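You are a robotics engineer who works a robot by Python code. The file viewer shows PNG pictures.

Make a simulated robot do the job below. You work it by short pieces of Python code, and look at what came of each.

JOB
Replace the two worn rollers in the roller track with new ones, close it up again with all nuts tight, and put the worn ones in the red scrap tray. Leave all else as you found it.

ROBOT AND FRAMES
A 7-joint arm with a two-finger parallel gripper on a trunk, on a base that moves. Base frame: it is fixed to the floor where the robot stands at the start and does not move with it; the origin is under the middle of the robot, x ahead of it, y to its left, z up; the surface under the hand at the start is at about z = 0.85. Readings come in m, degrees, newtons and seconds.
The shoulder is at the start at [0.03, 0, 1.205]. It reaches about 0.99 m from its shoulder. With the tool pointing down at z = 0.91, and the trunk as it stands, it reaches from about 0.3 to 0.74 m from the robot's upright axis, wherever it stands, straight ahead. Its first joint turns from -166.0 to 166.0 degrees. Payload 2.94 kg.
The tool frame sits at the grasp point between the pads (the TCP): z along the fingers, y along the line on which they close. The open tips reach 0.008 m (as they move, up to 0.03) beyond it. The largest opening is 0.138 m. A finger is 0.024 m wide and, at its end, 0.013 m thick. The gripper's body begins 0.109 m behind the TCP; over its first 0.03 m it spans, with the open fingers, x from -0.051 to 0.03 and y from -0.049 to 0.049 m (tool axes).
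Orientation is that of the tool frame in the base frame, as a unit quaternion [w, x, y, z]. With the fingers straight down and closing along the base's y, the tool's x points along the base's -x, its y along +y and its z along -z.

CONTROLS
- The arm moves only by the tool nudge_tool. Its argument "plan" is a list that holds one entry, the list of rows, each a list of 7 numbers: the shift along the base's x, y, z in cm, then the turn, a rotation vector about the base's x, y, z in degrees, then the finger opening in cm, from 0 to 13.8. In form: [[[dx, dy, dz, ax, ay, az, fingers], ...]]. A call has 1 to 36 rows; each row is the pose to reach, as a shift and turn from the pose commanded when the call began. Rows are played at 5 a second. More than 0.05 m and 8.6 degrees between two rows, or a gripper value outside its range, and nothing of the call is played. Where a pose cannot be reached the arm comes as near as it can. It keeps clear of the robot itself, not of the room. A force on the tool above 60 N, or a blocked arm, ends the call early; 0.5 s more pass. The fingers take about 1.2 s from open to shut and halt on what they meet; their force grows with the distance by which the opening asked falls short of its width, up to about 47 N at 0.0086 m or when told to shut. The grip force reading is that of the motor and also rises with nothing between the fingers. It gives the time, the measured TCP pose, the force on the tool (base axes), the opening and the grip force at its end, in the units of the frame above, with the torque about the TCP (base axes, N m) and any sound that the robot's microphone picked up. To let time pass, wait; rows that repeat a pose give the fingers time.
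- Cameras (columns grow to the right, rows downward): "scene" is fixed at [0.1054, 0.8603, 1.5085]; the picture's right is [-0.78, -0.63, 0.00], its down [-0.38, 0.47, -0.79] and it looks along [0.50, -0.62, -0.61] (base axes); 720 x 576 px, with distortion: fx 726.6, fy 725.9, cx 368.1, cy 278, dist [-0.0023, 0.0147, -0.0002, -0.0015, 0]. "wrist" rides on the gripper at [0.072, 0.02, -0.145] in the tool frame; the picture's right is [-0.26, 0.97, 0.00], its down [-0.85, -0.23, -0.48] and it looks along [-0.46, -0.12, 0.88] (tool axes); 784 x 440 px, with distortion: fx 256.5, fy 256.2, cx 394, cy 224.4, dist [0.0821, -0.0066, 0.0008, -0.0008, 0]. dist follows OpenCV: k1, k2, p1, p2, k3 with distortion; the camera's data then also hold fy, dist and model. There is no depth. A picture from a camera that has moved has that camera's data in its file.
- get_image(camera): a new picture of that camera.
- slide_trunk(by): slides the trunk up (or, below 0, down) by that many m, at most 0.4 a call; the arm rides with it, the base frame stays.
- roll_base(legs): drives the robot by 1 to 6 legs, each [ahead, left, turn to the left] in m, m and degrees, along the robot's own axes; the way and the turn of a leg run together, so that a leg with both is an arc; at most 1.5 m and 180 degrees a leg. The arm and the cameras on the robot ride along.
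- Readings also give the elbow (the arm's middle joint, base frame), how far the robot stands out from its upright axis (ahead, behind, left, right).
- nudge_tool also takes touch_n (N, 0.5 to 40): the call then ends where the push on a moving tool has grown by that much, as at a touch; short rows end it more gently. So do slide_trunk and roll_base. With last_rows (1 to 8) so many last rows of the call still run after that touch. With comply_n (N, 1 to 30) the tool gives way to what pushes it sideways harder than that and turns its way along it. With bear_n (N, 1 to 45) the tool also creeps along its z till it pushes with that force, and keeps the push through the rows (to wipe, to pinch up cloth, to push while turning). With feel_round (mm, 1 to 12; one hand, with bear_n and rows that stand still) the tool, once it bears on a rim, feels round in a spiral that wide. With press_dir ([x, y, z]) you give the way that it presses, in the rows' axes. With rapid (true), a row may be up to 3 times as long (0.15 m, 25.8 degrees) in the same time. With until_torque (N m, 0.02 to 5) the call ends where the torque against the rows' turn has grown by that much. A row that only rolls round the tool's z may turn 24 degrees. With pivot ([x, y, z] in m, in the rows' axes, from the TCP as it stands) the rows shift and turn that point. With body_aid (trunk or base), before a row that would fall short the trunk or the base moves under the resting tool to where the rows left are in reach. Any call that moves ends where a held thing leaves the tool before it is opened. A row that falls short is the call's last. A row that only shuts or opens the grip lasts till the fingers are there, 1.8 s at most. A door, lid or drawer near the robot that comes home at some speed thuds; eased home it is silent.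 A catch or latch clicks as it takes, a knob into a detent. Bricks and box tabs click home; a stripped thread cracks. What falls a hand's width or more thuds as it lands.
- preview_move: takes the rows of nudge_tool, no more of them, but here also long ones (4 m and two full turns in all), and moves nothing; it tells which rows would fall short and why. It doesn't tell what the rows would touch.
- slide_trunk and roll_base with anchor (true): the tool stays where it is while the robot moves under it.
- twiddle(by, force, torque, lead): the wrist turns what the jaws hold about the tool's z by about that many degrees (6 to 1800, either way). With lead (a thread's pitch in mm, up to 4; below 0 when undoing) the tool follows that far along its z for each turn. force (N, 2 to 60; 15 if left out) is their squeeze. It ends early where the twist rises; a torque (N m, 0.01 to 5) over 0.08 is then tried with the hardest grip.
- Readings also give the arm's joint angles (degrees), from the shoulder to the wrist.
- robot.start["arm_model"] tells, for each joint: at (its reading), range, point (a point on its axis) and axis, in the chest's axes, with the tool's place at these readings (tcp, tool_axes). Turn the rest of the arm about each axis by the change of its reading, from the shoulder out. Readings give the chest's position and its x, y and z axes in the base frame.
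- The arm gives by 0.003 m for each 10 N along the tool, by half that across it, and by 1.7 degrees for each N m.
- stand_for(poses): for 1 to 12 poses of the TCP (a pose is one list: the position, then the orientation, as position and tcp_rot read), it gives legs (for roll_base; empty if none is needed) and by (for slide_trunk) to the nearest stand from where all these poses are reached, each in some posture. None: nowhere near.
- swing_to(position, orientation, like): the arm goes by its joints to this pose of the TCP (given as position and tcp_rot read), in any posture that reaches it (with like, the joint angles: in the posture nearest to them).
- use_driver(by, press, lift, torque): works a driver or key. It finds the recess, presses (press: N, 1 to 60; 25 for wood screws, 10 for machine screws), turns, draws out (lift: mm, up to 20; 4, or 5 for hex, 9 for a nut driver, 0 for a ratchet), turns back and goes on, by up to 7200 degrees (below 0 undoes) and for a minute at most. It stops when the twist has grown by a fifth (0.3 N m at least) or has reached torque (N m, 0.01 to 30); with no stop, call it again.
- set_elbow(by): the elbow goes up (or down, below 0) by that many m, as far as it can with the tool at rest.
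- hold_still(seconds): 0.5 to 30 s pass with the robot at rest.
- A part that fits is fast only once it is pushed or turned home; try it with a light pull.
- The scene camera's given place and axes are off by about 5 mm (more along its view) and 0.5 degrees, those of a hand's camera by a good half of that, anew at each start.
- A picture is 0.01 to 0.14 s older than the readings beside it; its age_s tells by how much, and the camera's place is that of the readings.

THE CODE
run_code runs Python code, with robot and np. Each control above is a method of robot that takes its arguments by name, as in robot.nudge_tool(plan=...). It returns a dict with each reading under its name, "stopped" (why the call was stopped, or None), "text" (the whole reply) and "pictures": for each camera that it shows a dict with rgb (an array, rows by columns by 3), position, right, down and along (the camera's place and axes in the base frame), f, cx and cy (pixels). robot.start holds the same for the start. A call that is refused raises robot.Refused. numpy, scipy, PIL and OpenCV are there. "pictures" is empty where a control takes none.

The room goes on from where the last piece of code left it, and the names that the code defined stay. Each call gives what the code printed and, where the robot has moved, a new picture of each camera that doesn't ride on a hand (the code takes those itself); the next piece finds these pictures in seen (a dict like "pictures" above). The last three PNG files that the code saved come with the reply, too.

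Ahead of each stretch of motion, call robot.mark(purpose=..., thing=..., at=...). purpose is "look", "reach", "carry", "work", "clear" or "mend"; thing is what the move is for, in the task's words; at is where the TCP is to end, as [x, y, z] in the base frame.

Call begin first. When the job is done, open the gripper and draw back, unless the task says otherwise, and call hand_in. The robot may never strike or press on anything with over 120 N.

Request:
begin()

```text
The code runs in /workdir/runs/start0.
t: 0.0
position: [0.3877, 0.1896, 1.1609]
tcp_rot: [0.0, 0.0, 1.0, -0.001]
ft_force: [0.5, 0.6, -0.4]
moment: [0.01, 0.01, -0.03]
width: 0.1381
gripper_force: 0.0
joint angles: [7.7, 8.6, 38.9, 109.6, -6.0, 63.8, 33.5]
elbow: [0.1128, 0.0121, 1.5539]
trunk travel left (down, up): [-0.425, 0.029]
robot x, y, heading: [-0.0009, -0.0005, 0.1]
stands out: [0.44, 0.283, 0.283, 0.283]
chest position: [0.001, -0.0003, 1.2052]
chest axes: [[1.0, 0.0, 0.0], [0.0, 1.0, 0.0], [0.0, 0.0, 1.0]]
at 0 s; pictures: scene
```

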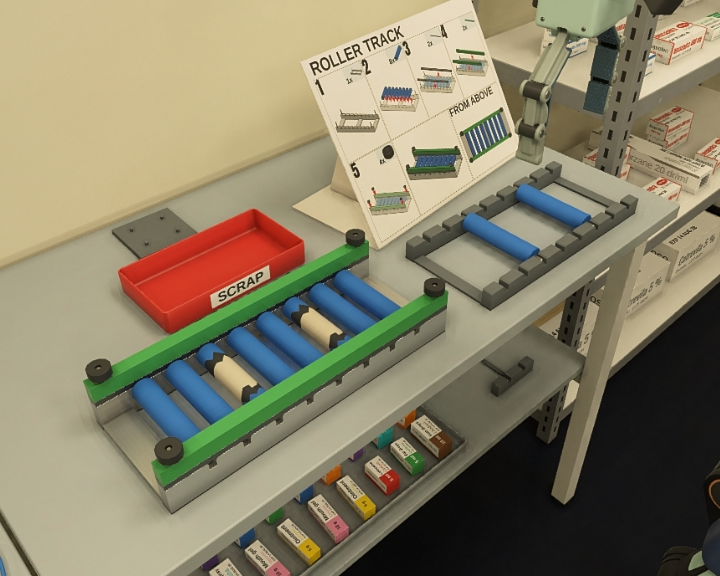

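```python
from PIL import Image
import cv2, os
print(robot.start.keys())
print(robot.start['arm_model'])
r=robot.get_image(camera='wrist')
print(r['text'])
w=r['pictures']['wrist']
print({k:v for k,v in w.items() if k!='rgb'})
Image.fromarray(w['rgb']).resize((1568,880),Image.LANCZOS).save('w0.png')
s=robot.get_image(camera='scene')['pictures']['scene']
print({k:v for k,v in s.items() if k!='rgb'})
Image.fromarray(s['rgb']).crop((280,0,540,260)).resize((1300,1300),Image.LANCZOS).save('card.png')
Image.fromarray(s['rgb']).crop((60,190,480,530)).resize((1680,1360),Image.LANCZOS).save('track.png')
```

```text
dict_keys(['stopped', 'text', 't', 'position', 'tcp_rot', 'ft_force', 'moment', 'width', 'gripper_force', 'joint angles', 'elbow', 'trunk travel left (down, up)', 'robot x, y, heading', 'stands out', 'chest position', 'chest axes', 'pictures', 'arm_model'])
{'at': [7.7, 8.62, 38.87, 109.56, -6.02, 63.83, 33.51], 'range': [[-164.0, 164.0], [-84.0, 118.0], [-147.0, 147.0], [2.0, 147.0], [-164.0, 164.0], [-115.0, 115.0], [-172.0, 172.0]], 'point': [[0.03, 0.0, -0.14], [0.03, 0.0, 0.0], [0.0461, -0.0022, 0.1068], [0.1125, 0.0105, 0.3519], [0.2107, 0.0713, 0.3331], [0.3889, 0.1892, 0.2281], [0.3889, 0.1892, 0.1581]], 'axis': [[0.0, 0.0, -1.0], [0.1341, 0.991, 0.0], [0.1485, -0.0201, 0.9887], [-0.5105, 0.8547, 0.0941], [0.7484, 0.4955, -0.4409], [-0.5521, 0.8338, -0.0001], [0.0001, 0.0, -1.0]], 'slides': [False, False, False, False, False, False, False], 'tcp': [0.3889, 0.1892, -0.0439], 'tool_axes': [[-1.0, 0.0, -0.0001], [0.0, 1.0, 0.0], [0.0001, 0.0, -1.0]]}
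taken
{'position': array([0.317 , 0.2092, 1.3062]), 'right': array([ 2.626e-01,  9.649e-01, -1.000e-04]), 'down': array([ 0.8486, -0.2309,  0.476 ]), 'along': array([ 0.4593, -0.1251, -0.8794]), 'f': 256.5, 'cx': 394.0, 'cy': 224.4, 'fy': 256.2, 'dist': array([ 0.0821, -0.0066,  0.0008, -0.0008,  0.    ]), 'model': 'radial', 'age_s': 0.02}
{'position': array([0.1054, 0.8603, 1.5085]), 'right': array([-0.7761, -0.6306,  0.    ]), 'down': array([-0.3845,  0.4732, -0.7926]), 'along': array([ 0.4998, -0.6152, -0.6097]), 'f': 726.6, 'cx': 368.1, 'cy': 278.0, 'fy': 725.9, 'dist': array([-0.0023,  0.0147, -0.0002, -0.0015,  0.    ]), 'model': 'radial', 'age_s': 0.02}
at 0 s; pictures: w0.png, card.png, track.png
```

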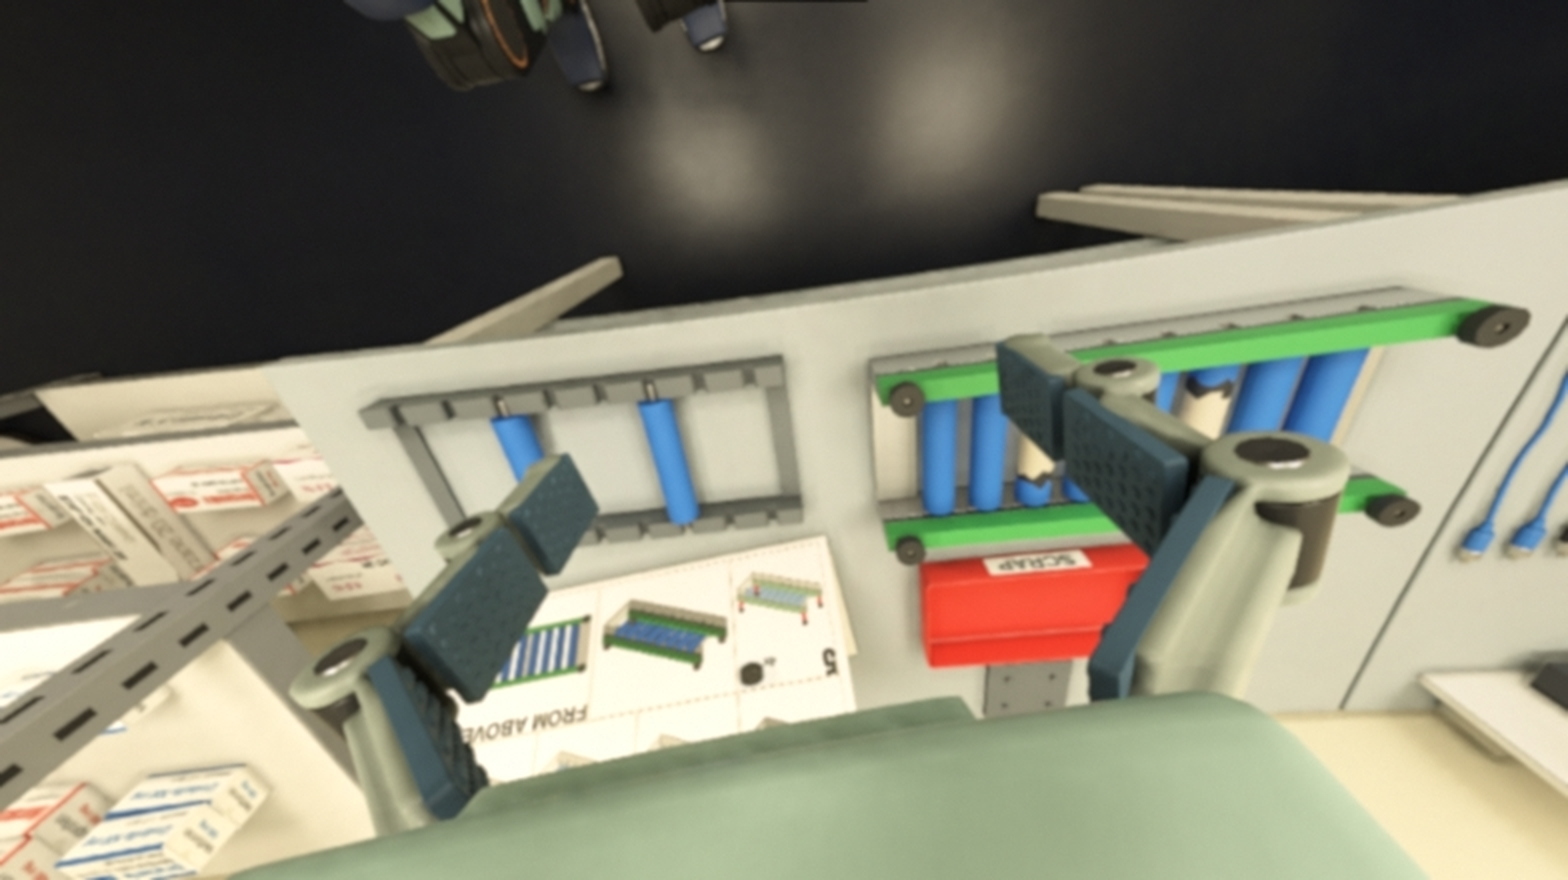

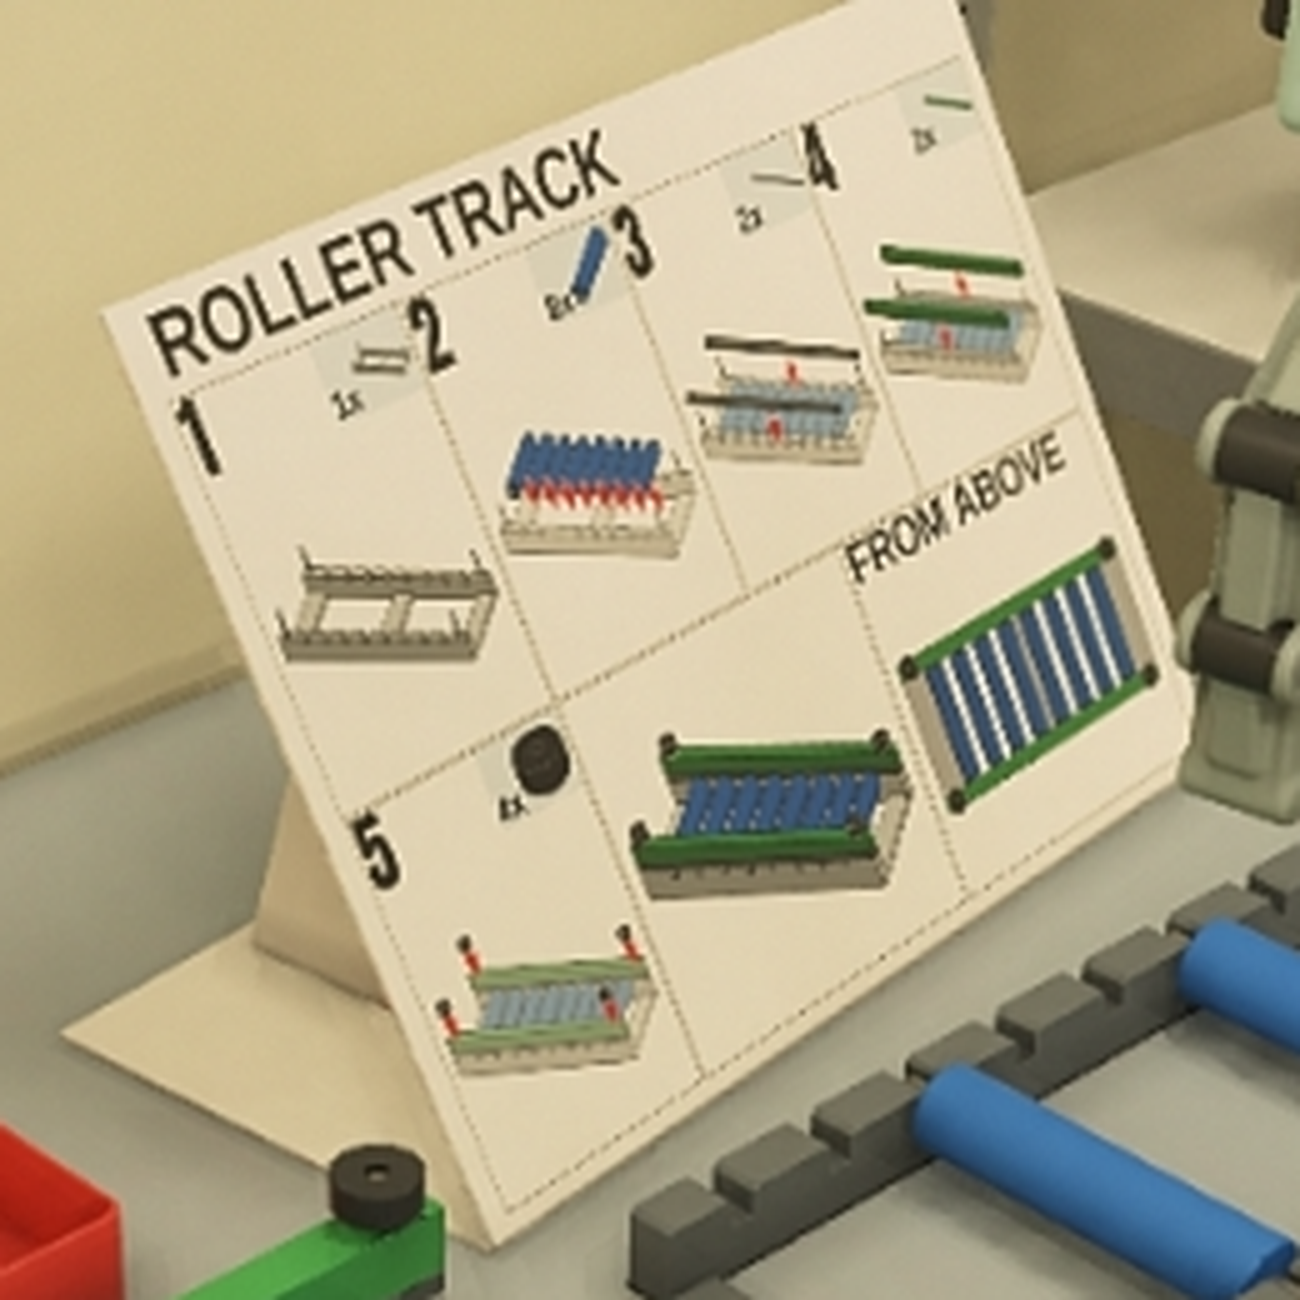

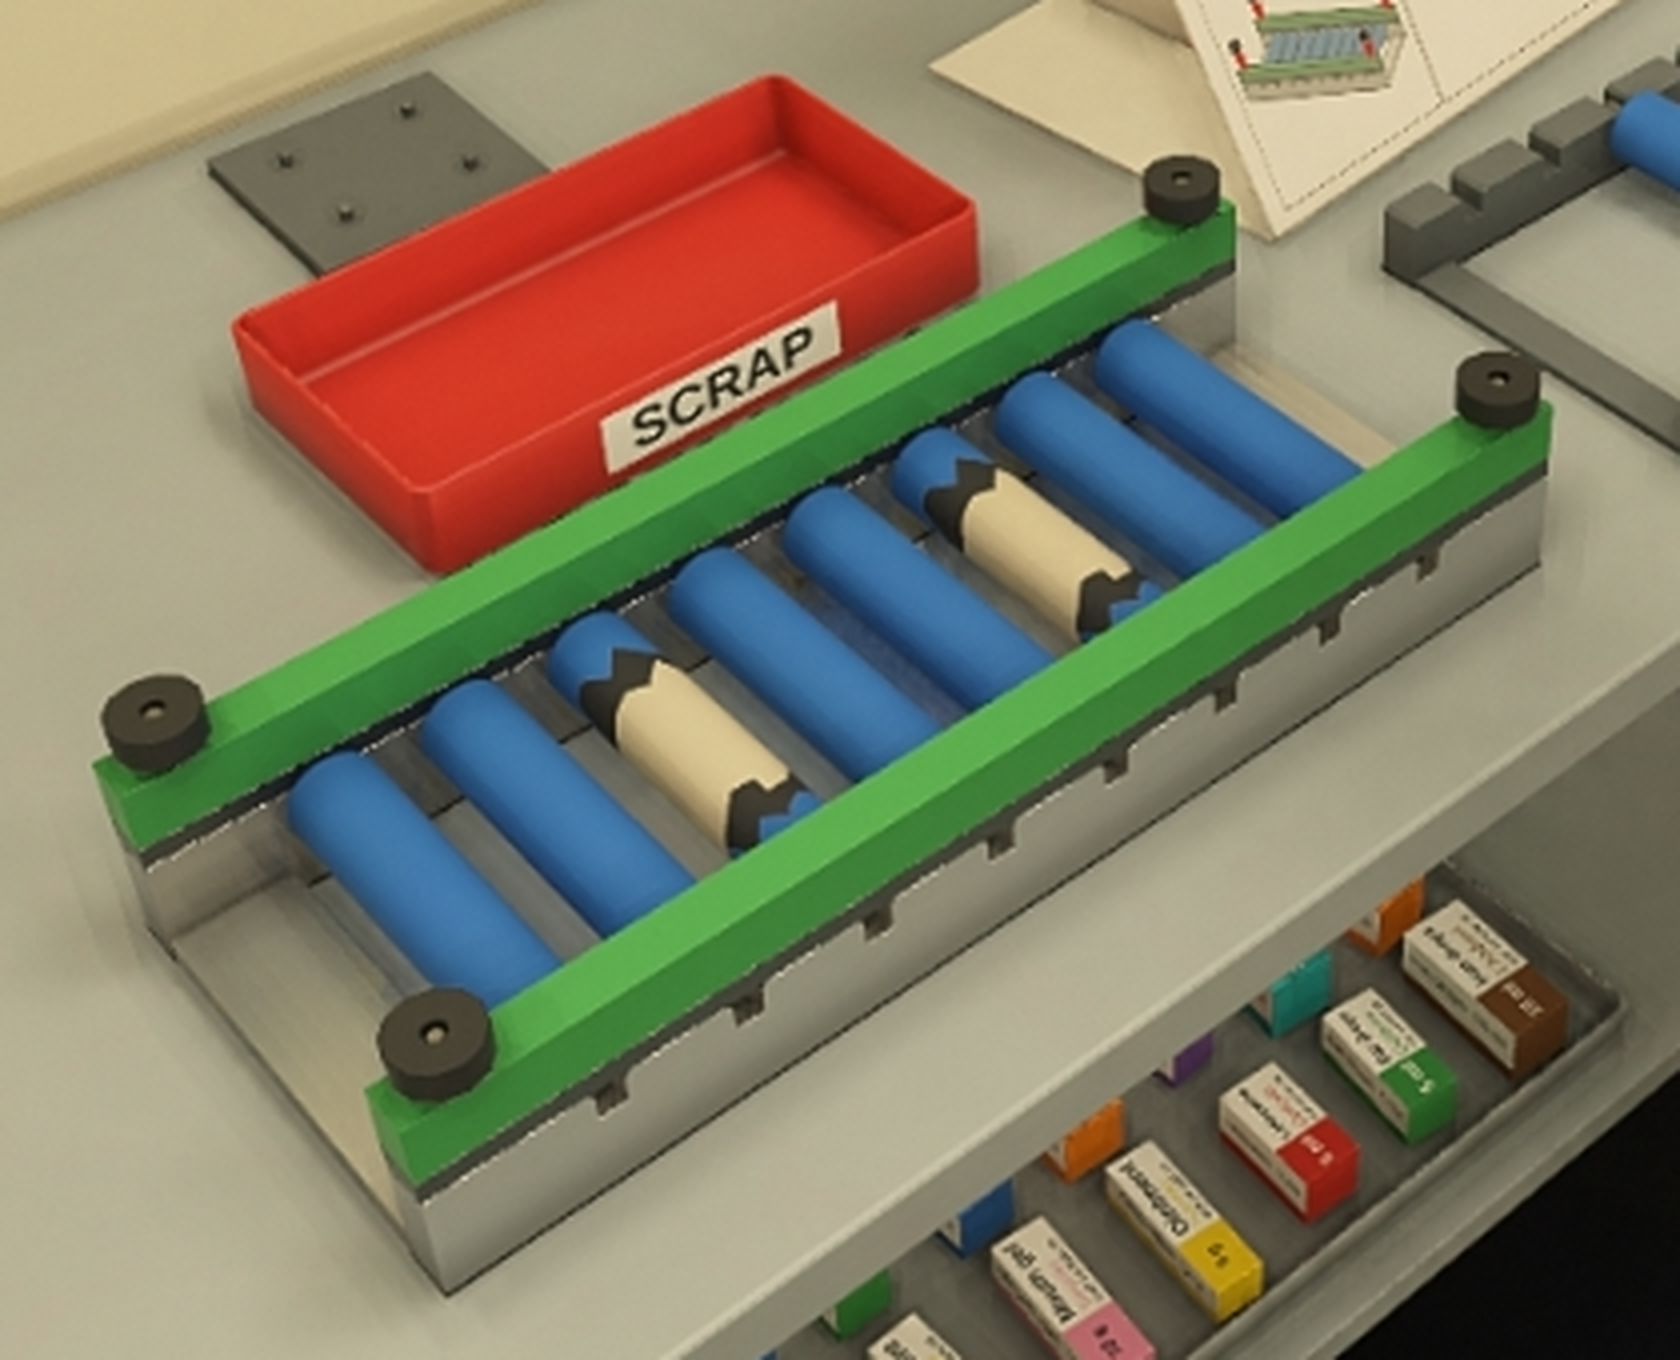

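```python
def K(c): return np.array([[c['f'],0,c['cx']],[0,c.get('fy',c['f']),c['cy']],[0,0,1.]])
def Rm(c):
    R=np.array([c['right'],c['down'],c['along']]); u,_,vt=np.linalg.svd(R); return u@vt
def ray(c,uv):
    p=cv2.undistortPointsIter(np.array(uv,float).reshape(1,1,2),K(c),np.array(c['dist'],float),None,None,(3,100,1e-10)).ravel()
    d=Rm(c).T@np.array([p[0],p[1],1]); return d/np.linalg.norm(d)
def onz(c,uv,z):
    d=ray(c,uv); return c['position']+d*(z-c['position'][2])/d[2]
def proj(c,P):
    P=np.array(P,float).reshape(-1,3); Q=(P-c['position'])@Rm(c).T
    return cv2.projectPoints(Q,np.zeros(3),np.zeros(3),K(c),np.array(c['dist'],float))[0].reshape(-1,2)
def tri(obs):
    A=np.zeros((3,3));b=np.zeros(3)
    for c,uv in obs:
        d=ray(c,uv);M=np.eye(3)-np.outer(d,d);A+=M;b+=M@c['position']
    P=np.linalg.solve(A,b)
    return P,[np.round(proj(c,P)[0]-uv,1) for c,uv in obs]
def crop(c,box,sc,name=None,pts=None,gam=1.0):
    im=Image.fromarray(c['rgb']).crop(box); im=im.resize((im.width*sc,im.height*sc),Image.BICUBIC)
    a=np.array(im)
    if gam!=1: a=(255*(a/255.)**gam).astype(np.uint8)
    if pts is not None:
        for p in proj(c,pts):
            cv2.drawMarker(a,(int(round((p[0]-box[0]+.5)*sc-.5)),int(round((p[1]-box[1]+.5)*sc-.5))),(255,0,255),cv2.MARKER_CROSS,12,1)
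    if name: Image.fromarray(a).save(name)
    return a
def un(box,sc,x,y): return np.array([box[0]+(x+.5)/sc-.5, box[1]+(y+.5)/sc-.5])
def avg(cam,n=6):
    ps=[robot.get_image(camera=cam)['pictures'][cam] for _ in range(n)]
    c=dict(ps[-1]); c['rgb']=np.mean([p['rgb'].astype(float) for p in ps],0).round().astype(np.uint8); return c
s0=avg('scene'); w0=avg('wrist')
np.set_printoptions(precision=4,suppress=True)
bs=(60,190,480,530); bw=(0,0,784,440)
pairs={'nutNR':((1498,378),(905,399)),'nutFR':((1182,178),(909,550)),'nutNL':((433,1033),(1501,326)),'nutFL':((153,709),(1399,510)),
'pinA':((469,162),(1004,679)),'pinB':((345,213),(1053,677)),'pinC':((407,109),(1004,706)),'pinD':((285,159),(1049,703)),
'trayFR':((772,75),(929,666)),'trayNR':((975,203),(921,565)),'cardcorner':((1275,240),(826,536)),'frameNRbot':((1540,565),(869,360)),'frameNLbot':((447,1297),(1400,287))}
for k,(a,b) in pairs.items():
    print(k,*tri([(s0,un(bs,4,*a)),(w0,un(bw,2,*b))]))
crop(w0,(420,130,784,370),4,'a.png')
crop(w0,(170,160,420,290),6,'b.png')
crop(s0,(390,140,660,320),6,'c.png')
```

```text
nutNR [0.4884 0.2545 0.949 ] [array([2. , 1.5]), array([0.8, 1.9])]
nutFR [0.6332 0.2345 0.95  ] [array([1.9, 2.5]), array([0.8, 2.4])]
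nutNL [0.5422 0.6266 0.9457] [array([2.5, 2.7]), array([1.5, 2.5])]
nutFL [0.6866 0.6053 0.9476] [array([2.5, 3.5]), array([1.9, 2.9])]
pinA [0.9255 0.3181 0.8754] [array([1.5, 2.8]), array([0.6, 2.2])]
pinB [0.9292 0.3731 0.8793] [array([1.6, 2.9]), array([0.8, 2.3])]
pinC [0.9697 0.3126 0.8791] [array([1.4, 2.8]), array([0.6, 2.2])]
pinD [0.9756 0.3658 0.8798] [array([1.6, 3.1]), array([0.8, 2.5])]
trayFR [0.8425 0.2319 0.9059] [array([1.6, 2.9]), array([0.6, 2.5])]
trayNR [0.7114 0.2479 0.9026] [array([6.4, 8.2]), array([2.5, 7.3])]
cardcorner [0.654  0.1587 0.8757] [array([0.8, 0.9]), array([0.2, 0.8])]
frameNRbot [0.4787 0.2394 0.868 ] [array([0.6, 0.4]), array([0.2, 0.4])]
frameNLbot [0.537  0.644  0.8637] [array([1.9, 1.8]), array([0.8, 1.6])]
at 0 s; pictures: a.png, b.png, c.png
```

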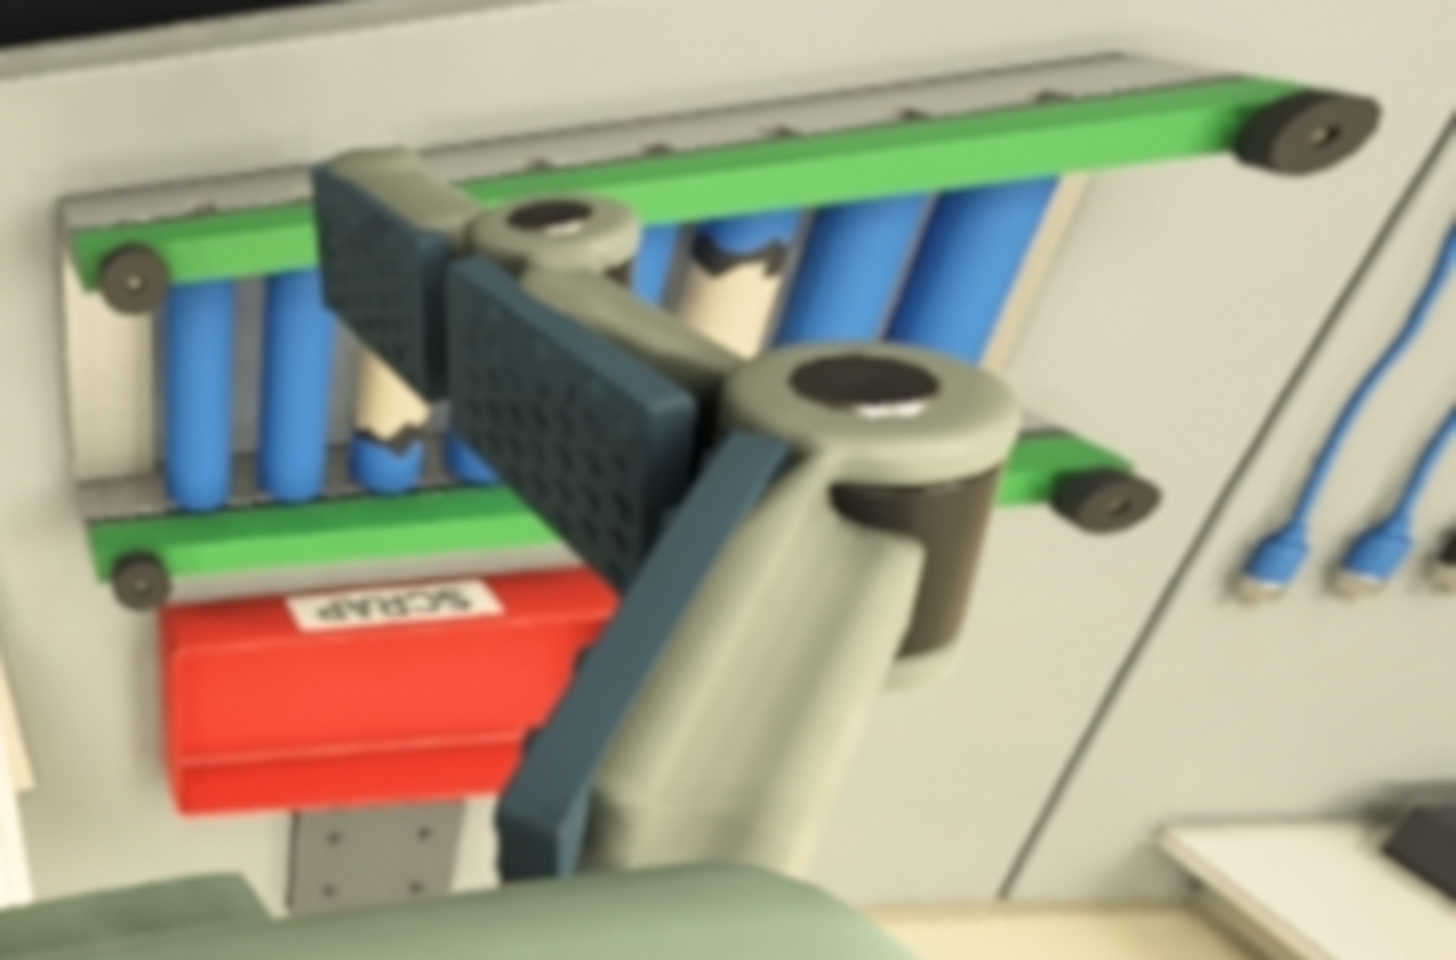

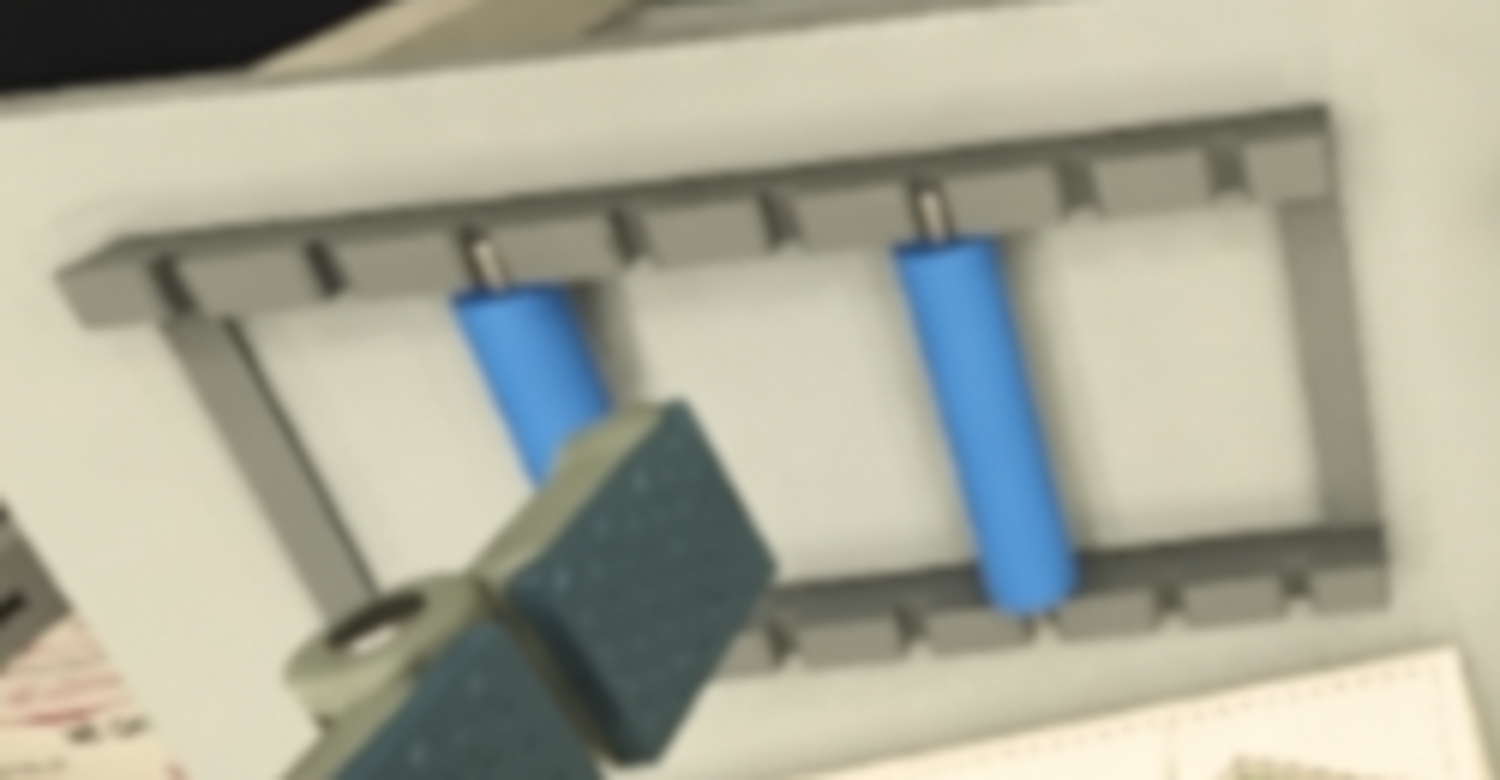

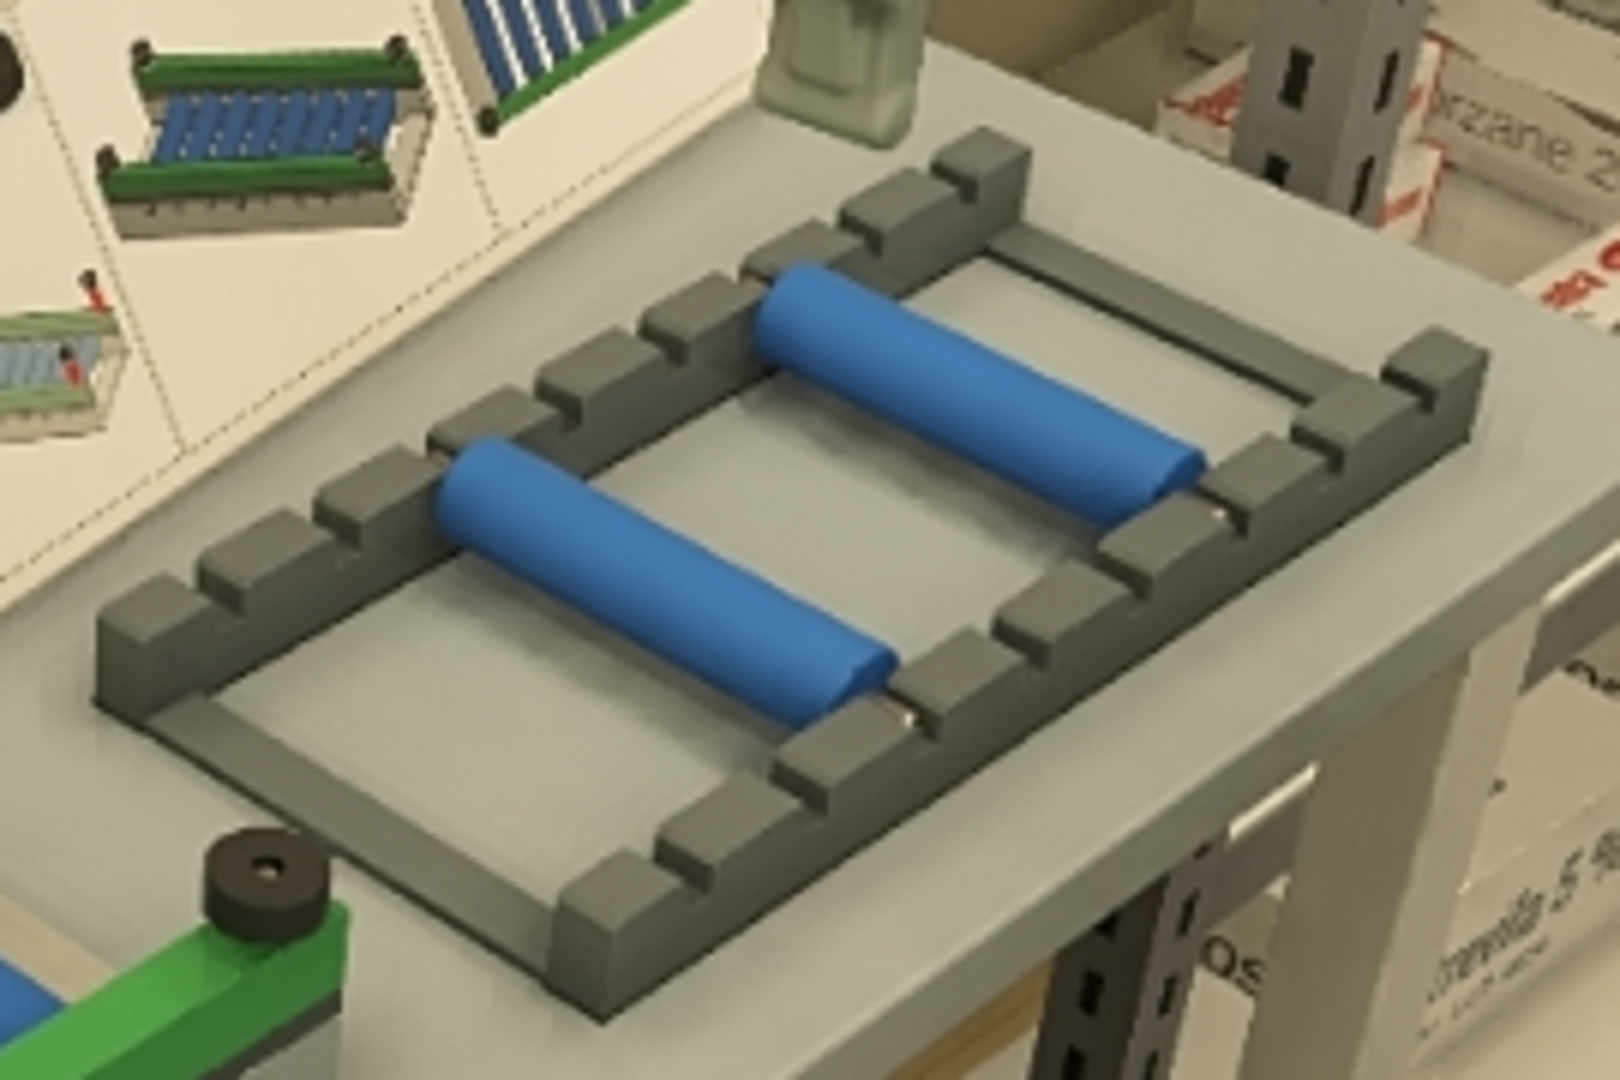

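```python
def ortho(c,z,x0,x1,y0,y1,res=0.001,grid=0.1):
    xs=np.arange(x1,x0,-res); ys=np.arange(y1,y0,-res)
    X,Y=np.meshgrid(xs,ys,indexing='ij'); P=np.stack([X,Y,np.full_like(X,z)],-1).reshape(-1,3)
    uv=proj(c,P).reshape(X.shape+(2,)).astype(np.float32)
    a=cv2.remap(c['rgb'],uv[...,0],uv[...,1],cv2.INTER_CUBIC)
    if grid:
        for x in np.arange(np.ceil(x0/grid)*grid,x1,grid):
            r=int(round((x1-x)/res)); cv2.line(a,(0,r),(a.shape[1],r),(255,255,0),1); cv2.putText(a,'%.2f'%x,(2,r-2),0,.5,(255,0,255),1)
        for y in np.arange(np.ceil(y0/grid)*grid,y1,grid):
            r=int(round((y1-y)/res)); cv2.line(a,(r,0),(r,a.shape[0]),(255,255,0),1); cv2.putText(a,'%.2f'%y,(r+2,14),0,.5,(255,0,255),1)
    return a
Image.fromarray(ortho(s0,0.855,0.2,1.15,-0.35,1.05)).save('a.png')
Image.fromarray(ortho(w0,0.855,0.2,1.15,-0.35,1.05)).save('b.png')
a=np.vstack([np.hstack([crop(s0,(140,425,220,515),9),crop(s0,(70,345,150,435),9)]),np.hstack([crop(s0,(390,265,470,355),9),crop(s0,(310,215,390,305),9)])])
Image.fromarray(a).save('c.png')
```

```text
at 0 s; pictures: a.png, b.png, c.png
```

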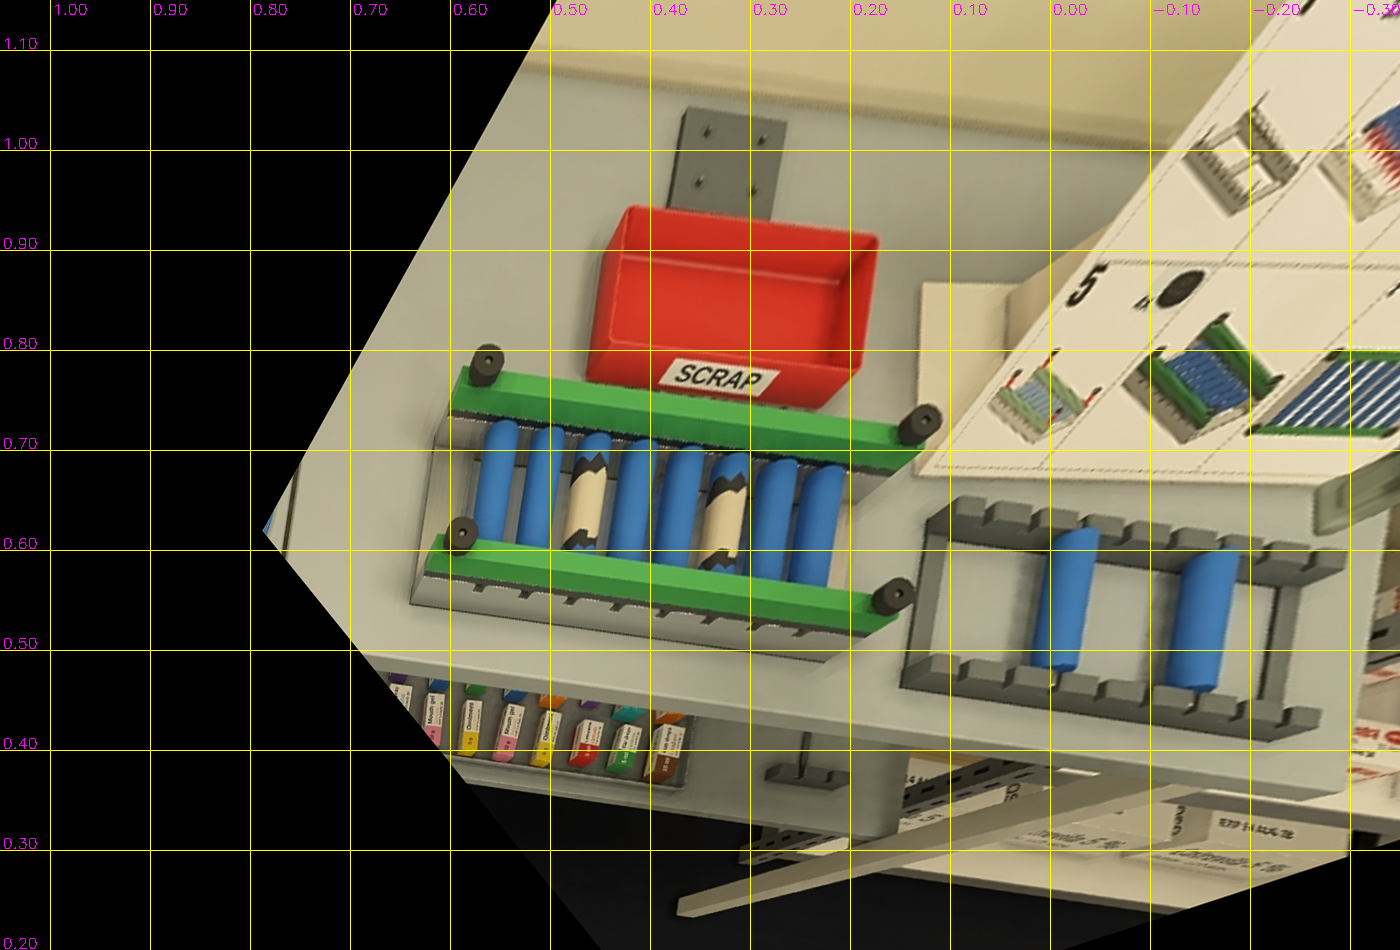

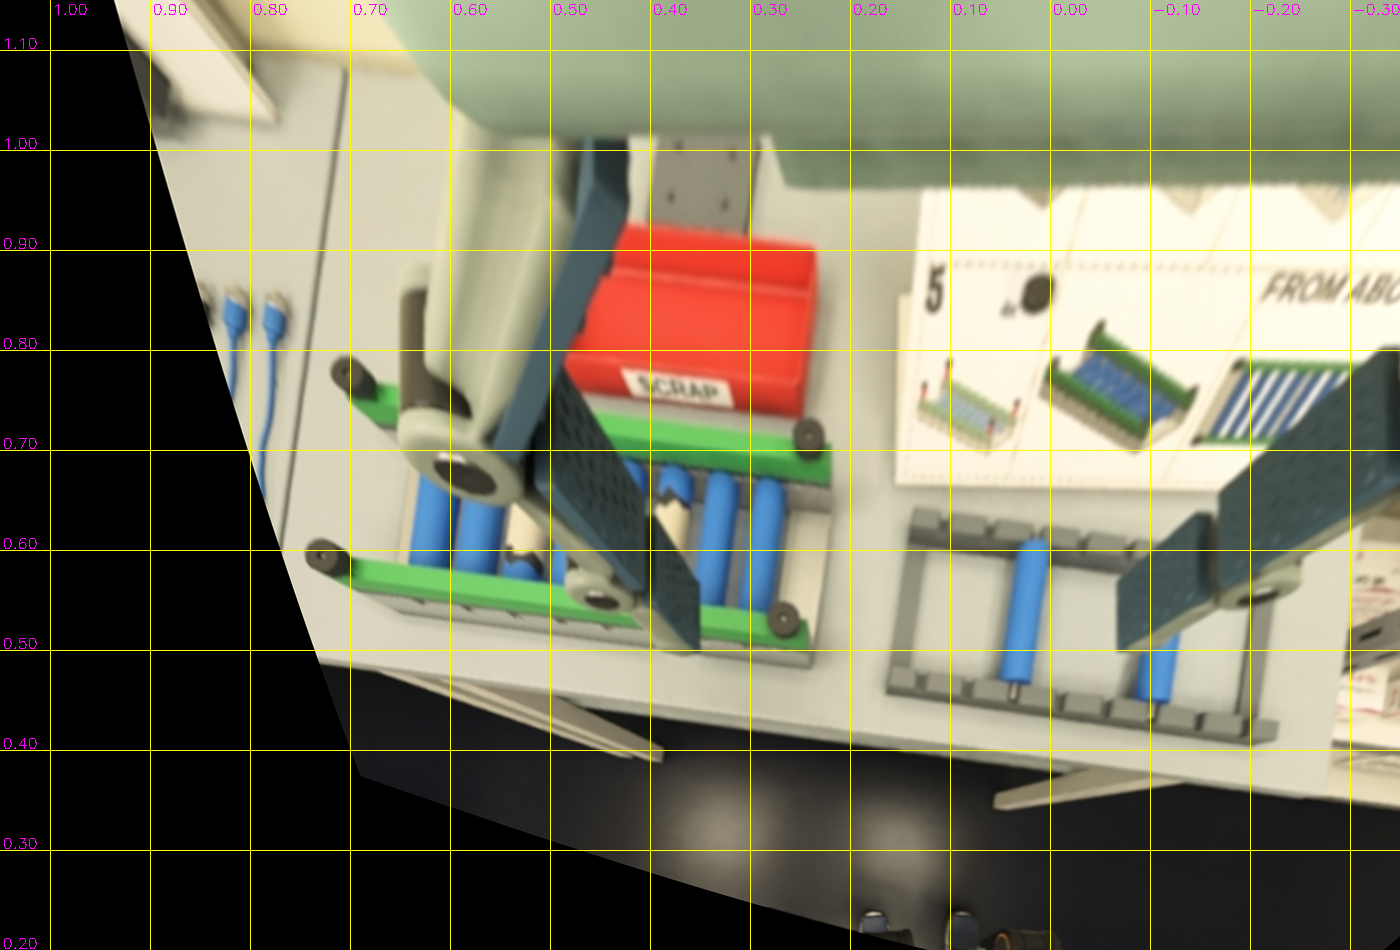

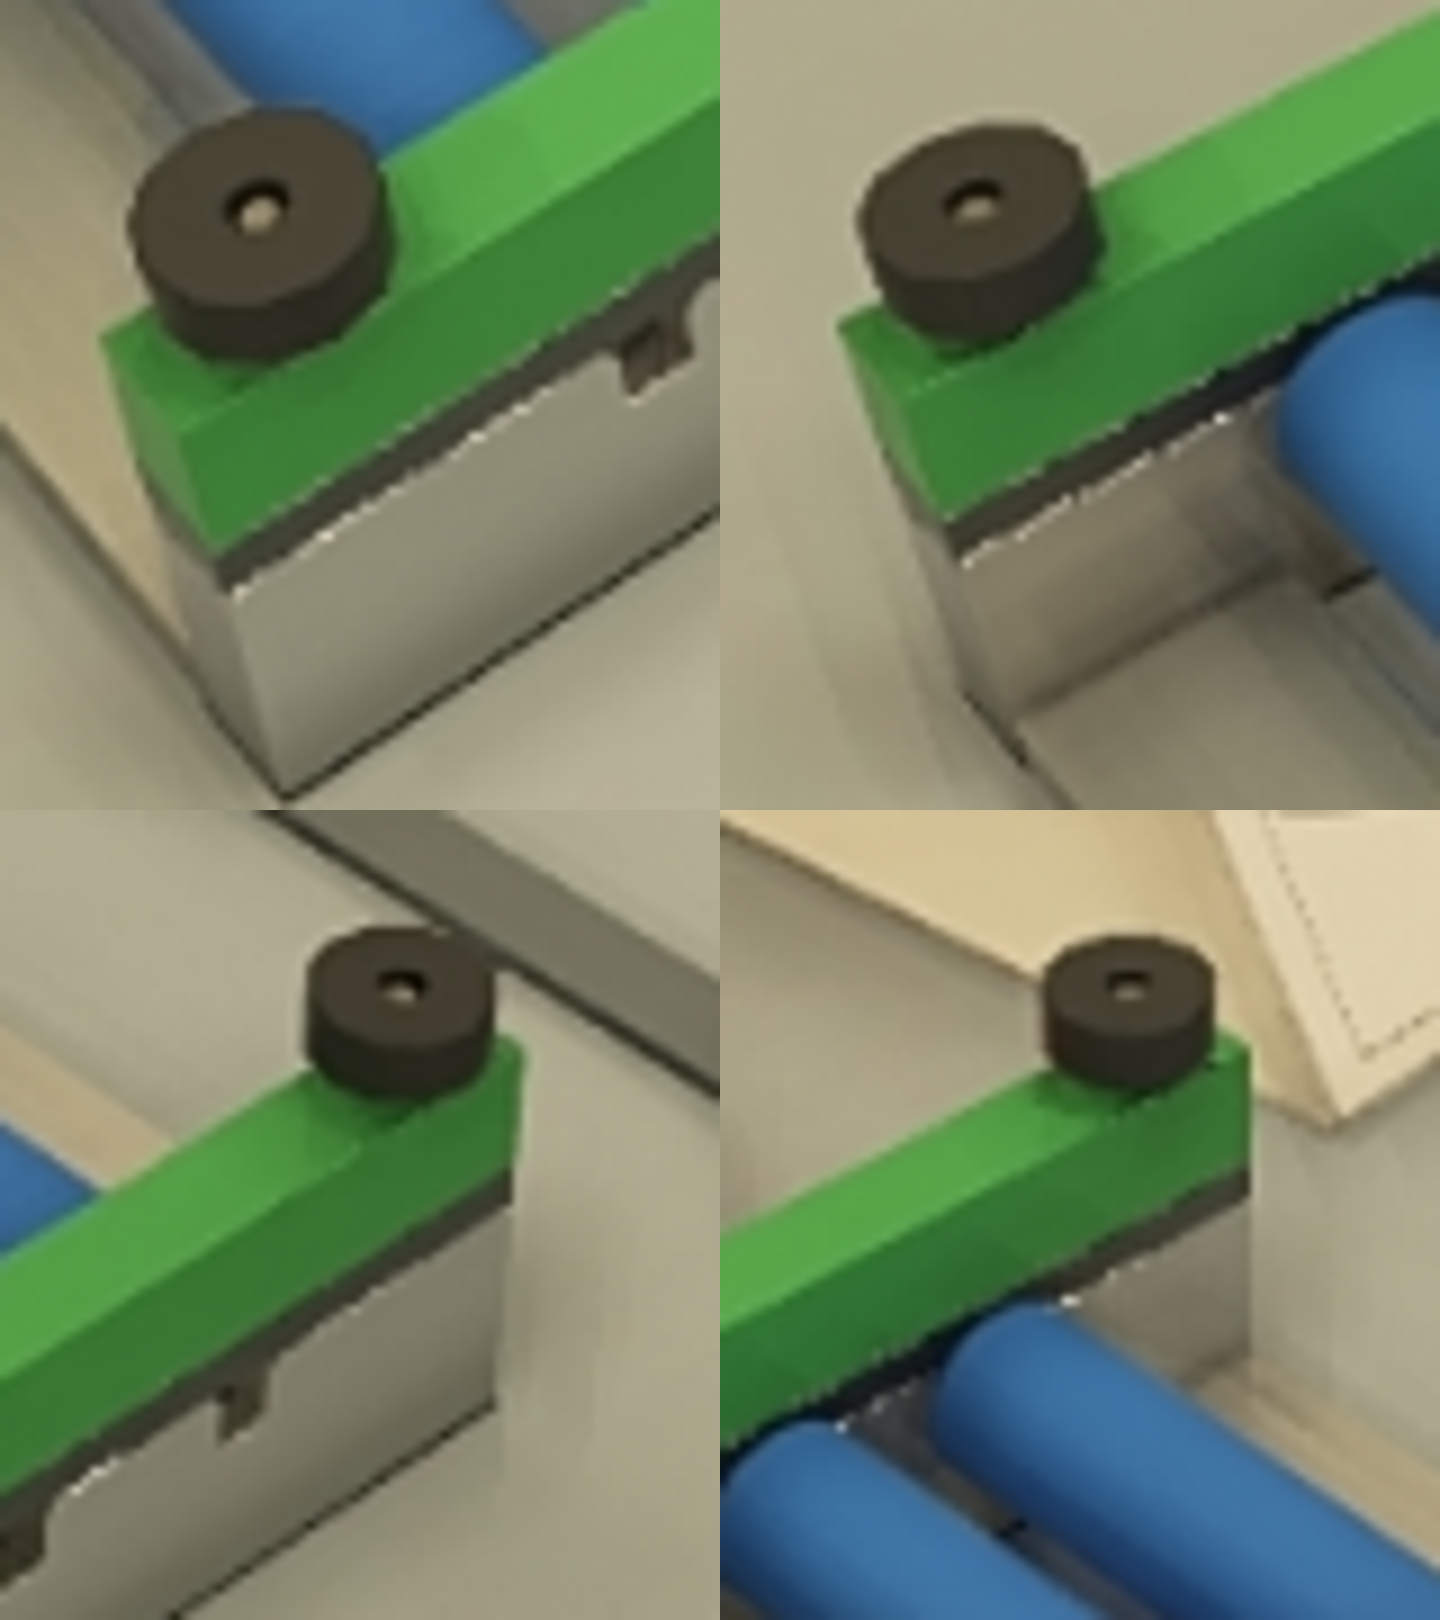

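```python
from scipy.spatial.transform import Rotation as Rot
def Rq(q): return Rot.from_quat([q[1],q[2],q[3],q[0]])
def qof(R): q=R.as_quat(); return [q[3],q[0],q[1],q[2]]
def Rdown(yaw): return Rot.from_euler('z',yaw,degrees=True)*Rot.from_euler('y',180,degrees=True)
robot.mark(purpose='reach',thing='roller track',at=[0.495,0.455,1.16])
r=robot.roll_base(legs=[[0.06,0.325,-8]])
print(r['text'])
views=[]
def snap(n=4):
    c=avg('wrist',n); c['tcp']=np.array(last['position']); c['q']=np.array(last['tcp_rot']); c['width']=last['width']; views.append(c); return c
last=r
w1=snap()
crop(w1,(0,0,784,440),2,'a.png');
print(robot.get_image(camera='wrist').keys())
```

```text
t: 3.3
position: [0.4925, 0.453, 1.1606]
tcp_rot: [0.0, 0.067, 0.998, 0.0]
ft_force: [-0.9, 0.2, 0.2]
moment: [0.03, 0.03, 0.0]
width: 0.1381
gripper_force: 0.1
joint angles: [7.7, 8.6, 38.9, 109.5, -6.1, 63.9, 33.6]
elbow: [0.1955, 0.3139, 1.5537]
trunk travel left (down, up): [-0.425, 0.029]
robot x, y, heading: [0.081, 0.3149, -8.1]
stands out: [0.44, 0.283, 0.283, 0.283]
chest position: [0.0813, 0.3173, 1.2063]
chest axes: [[0.9909, -0.1345, -0.0004], [0.1345, 0.9909, -0.0002], [0.0004, 0.0002, 1.0]]
dict_keys(['stopped', 'text', 'taken', 'pictures'])
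at 3 s; pictures: scene, a.png
```

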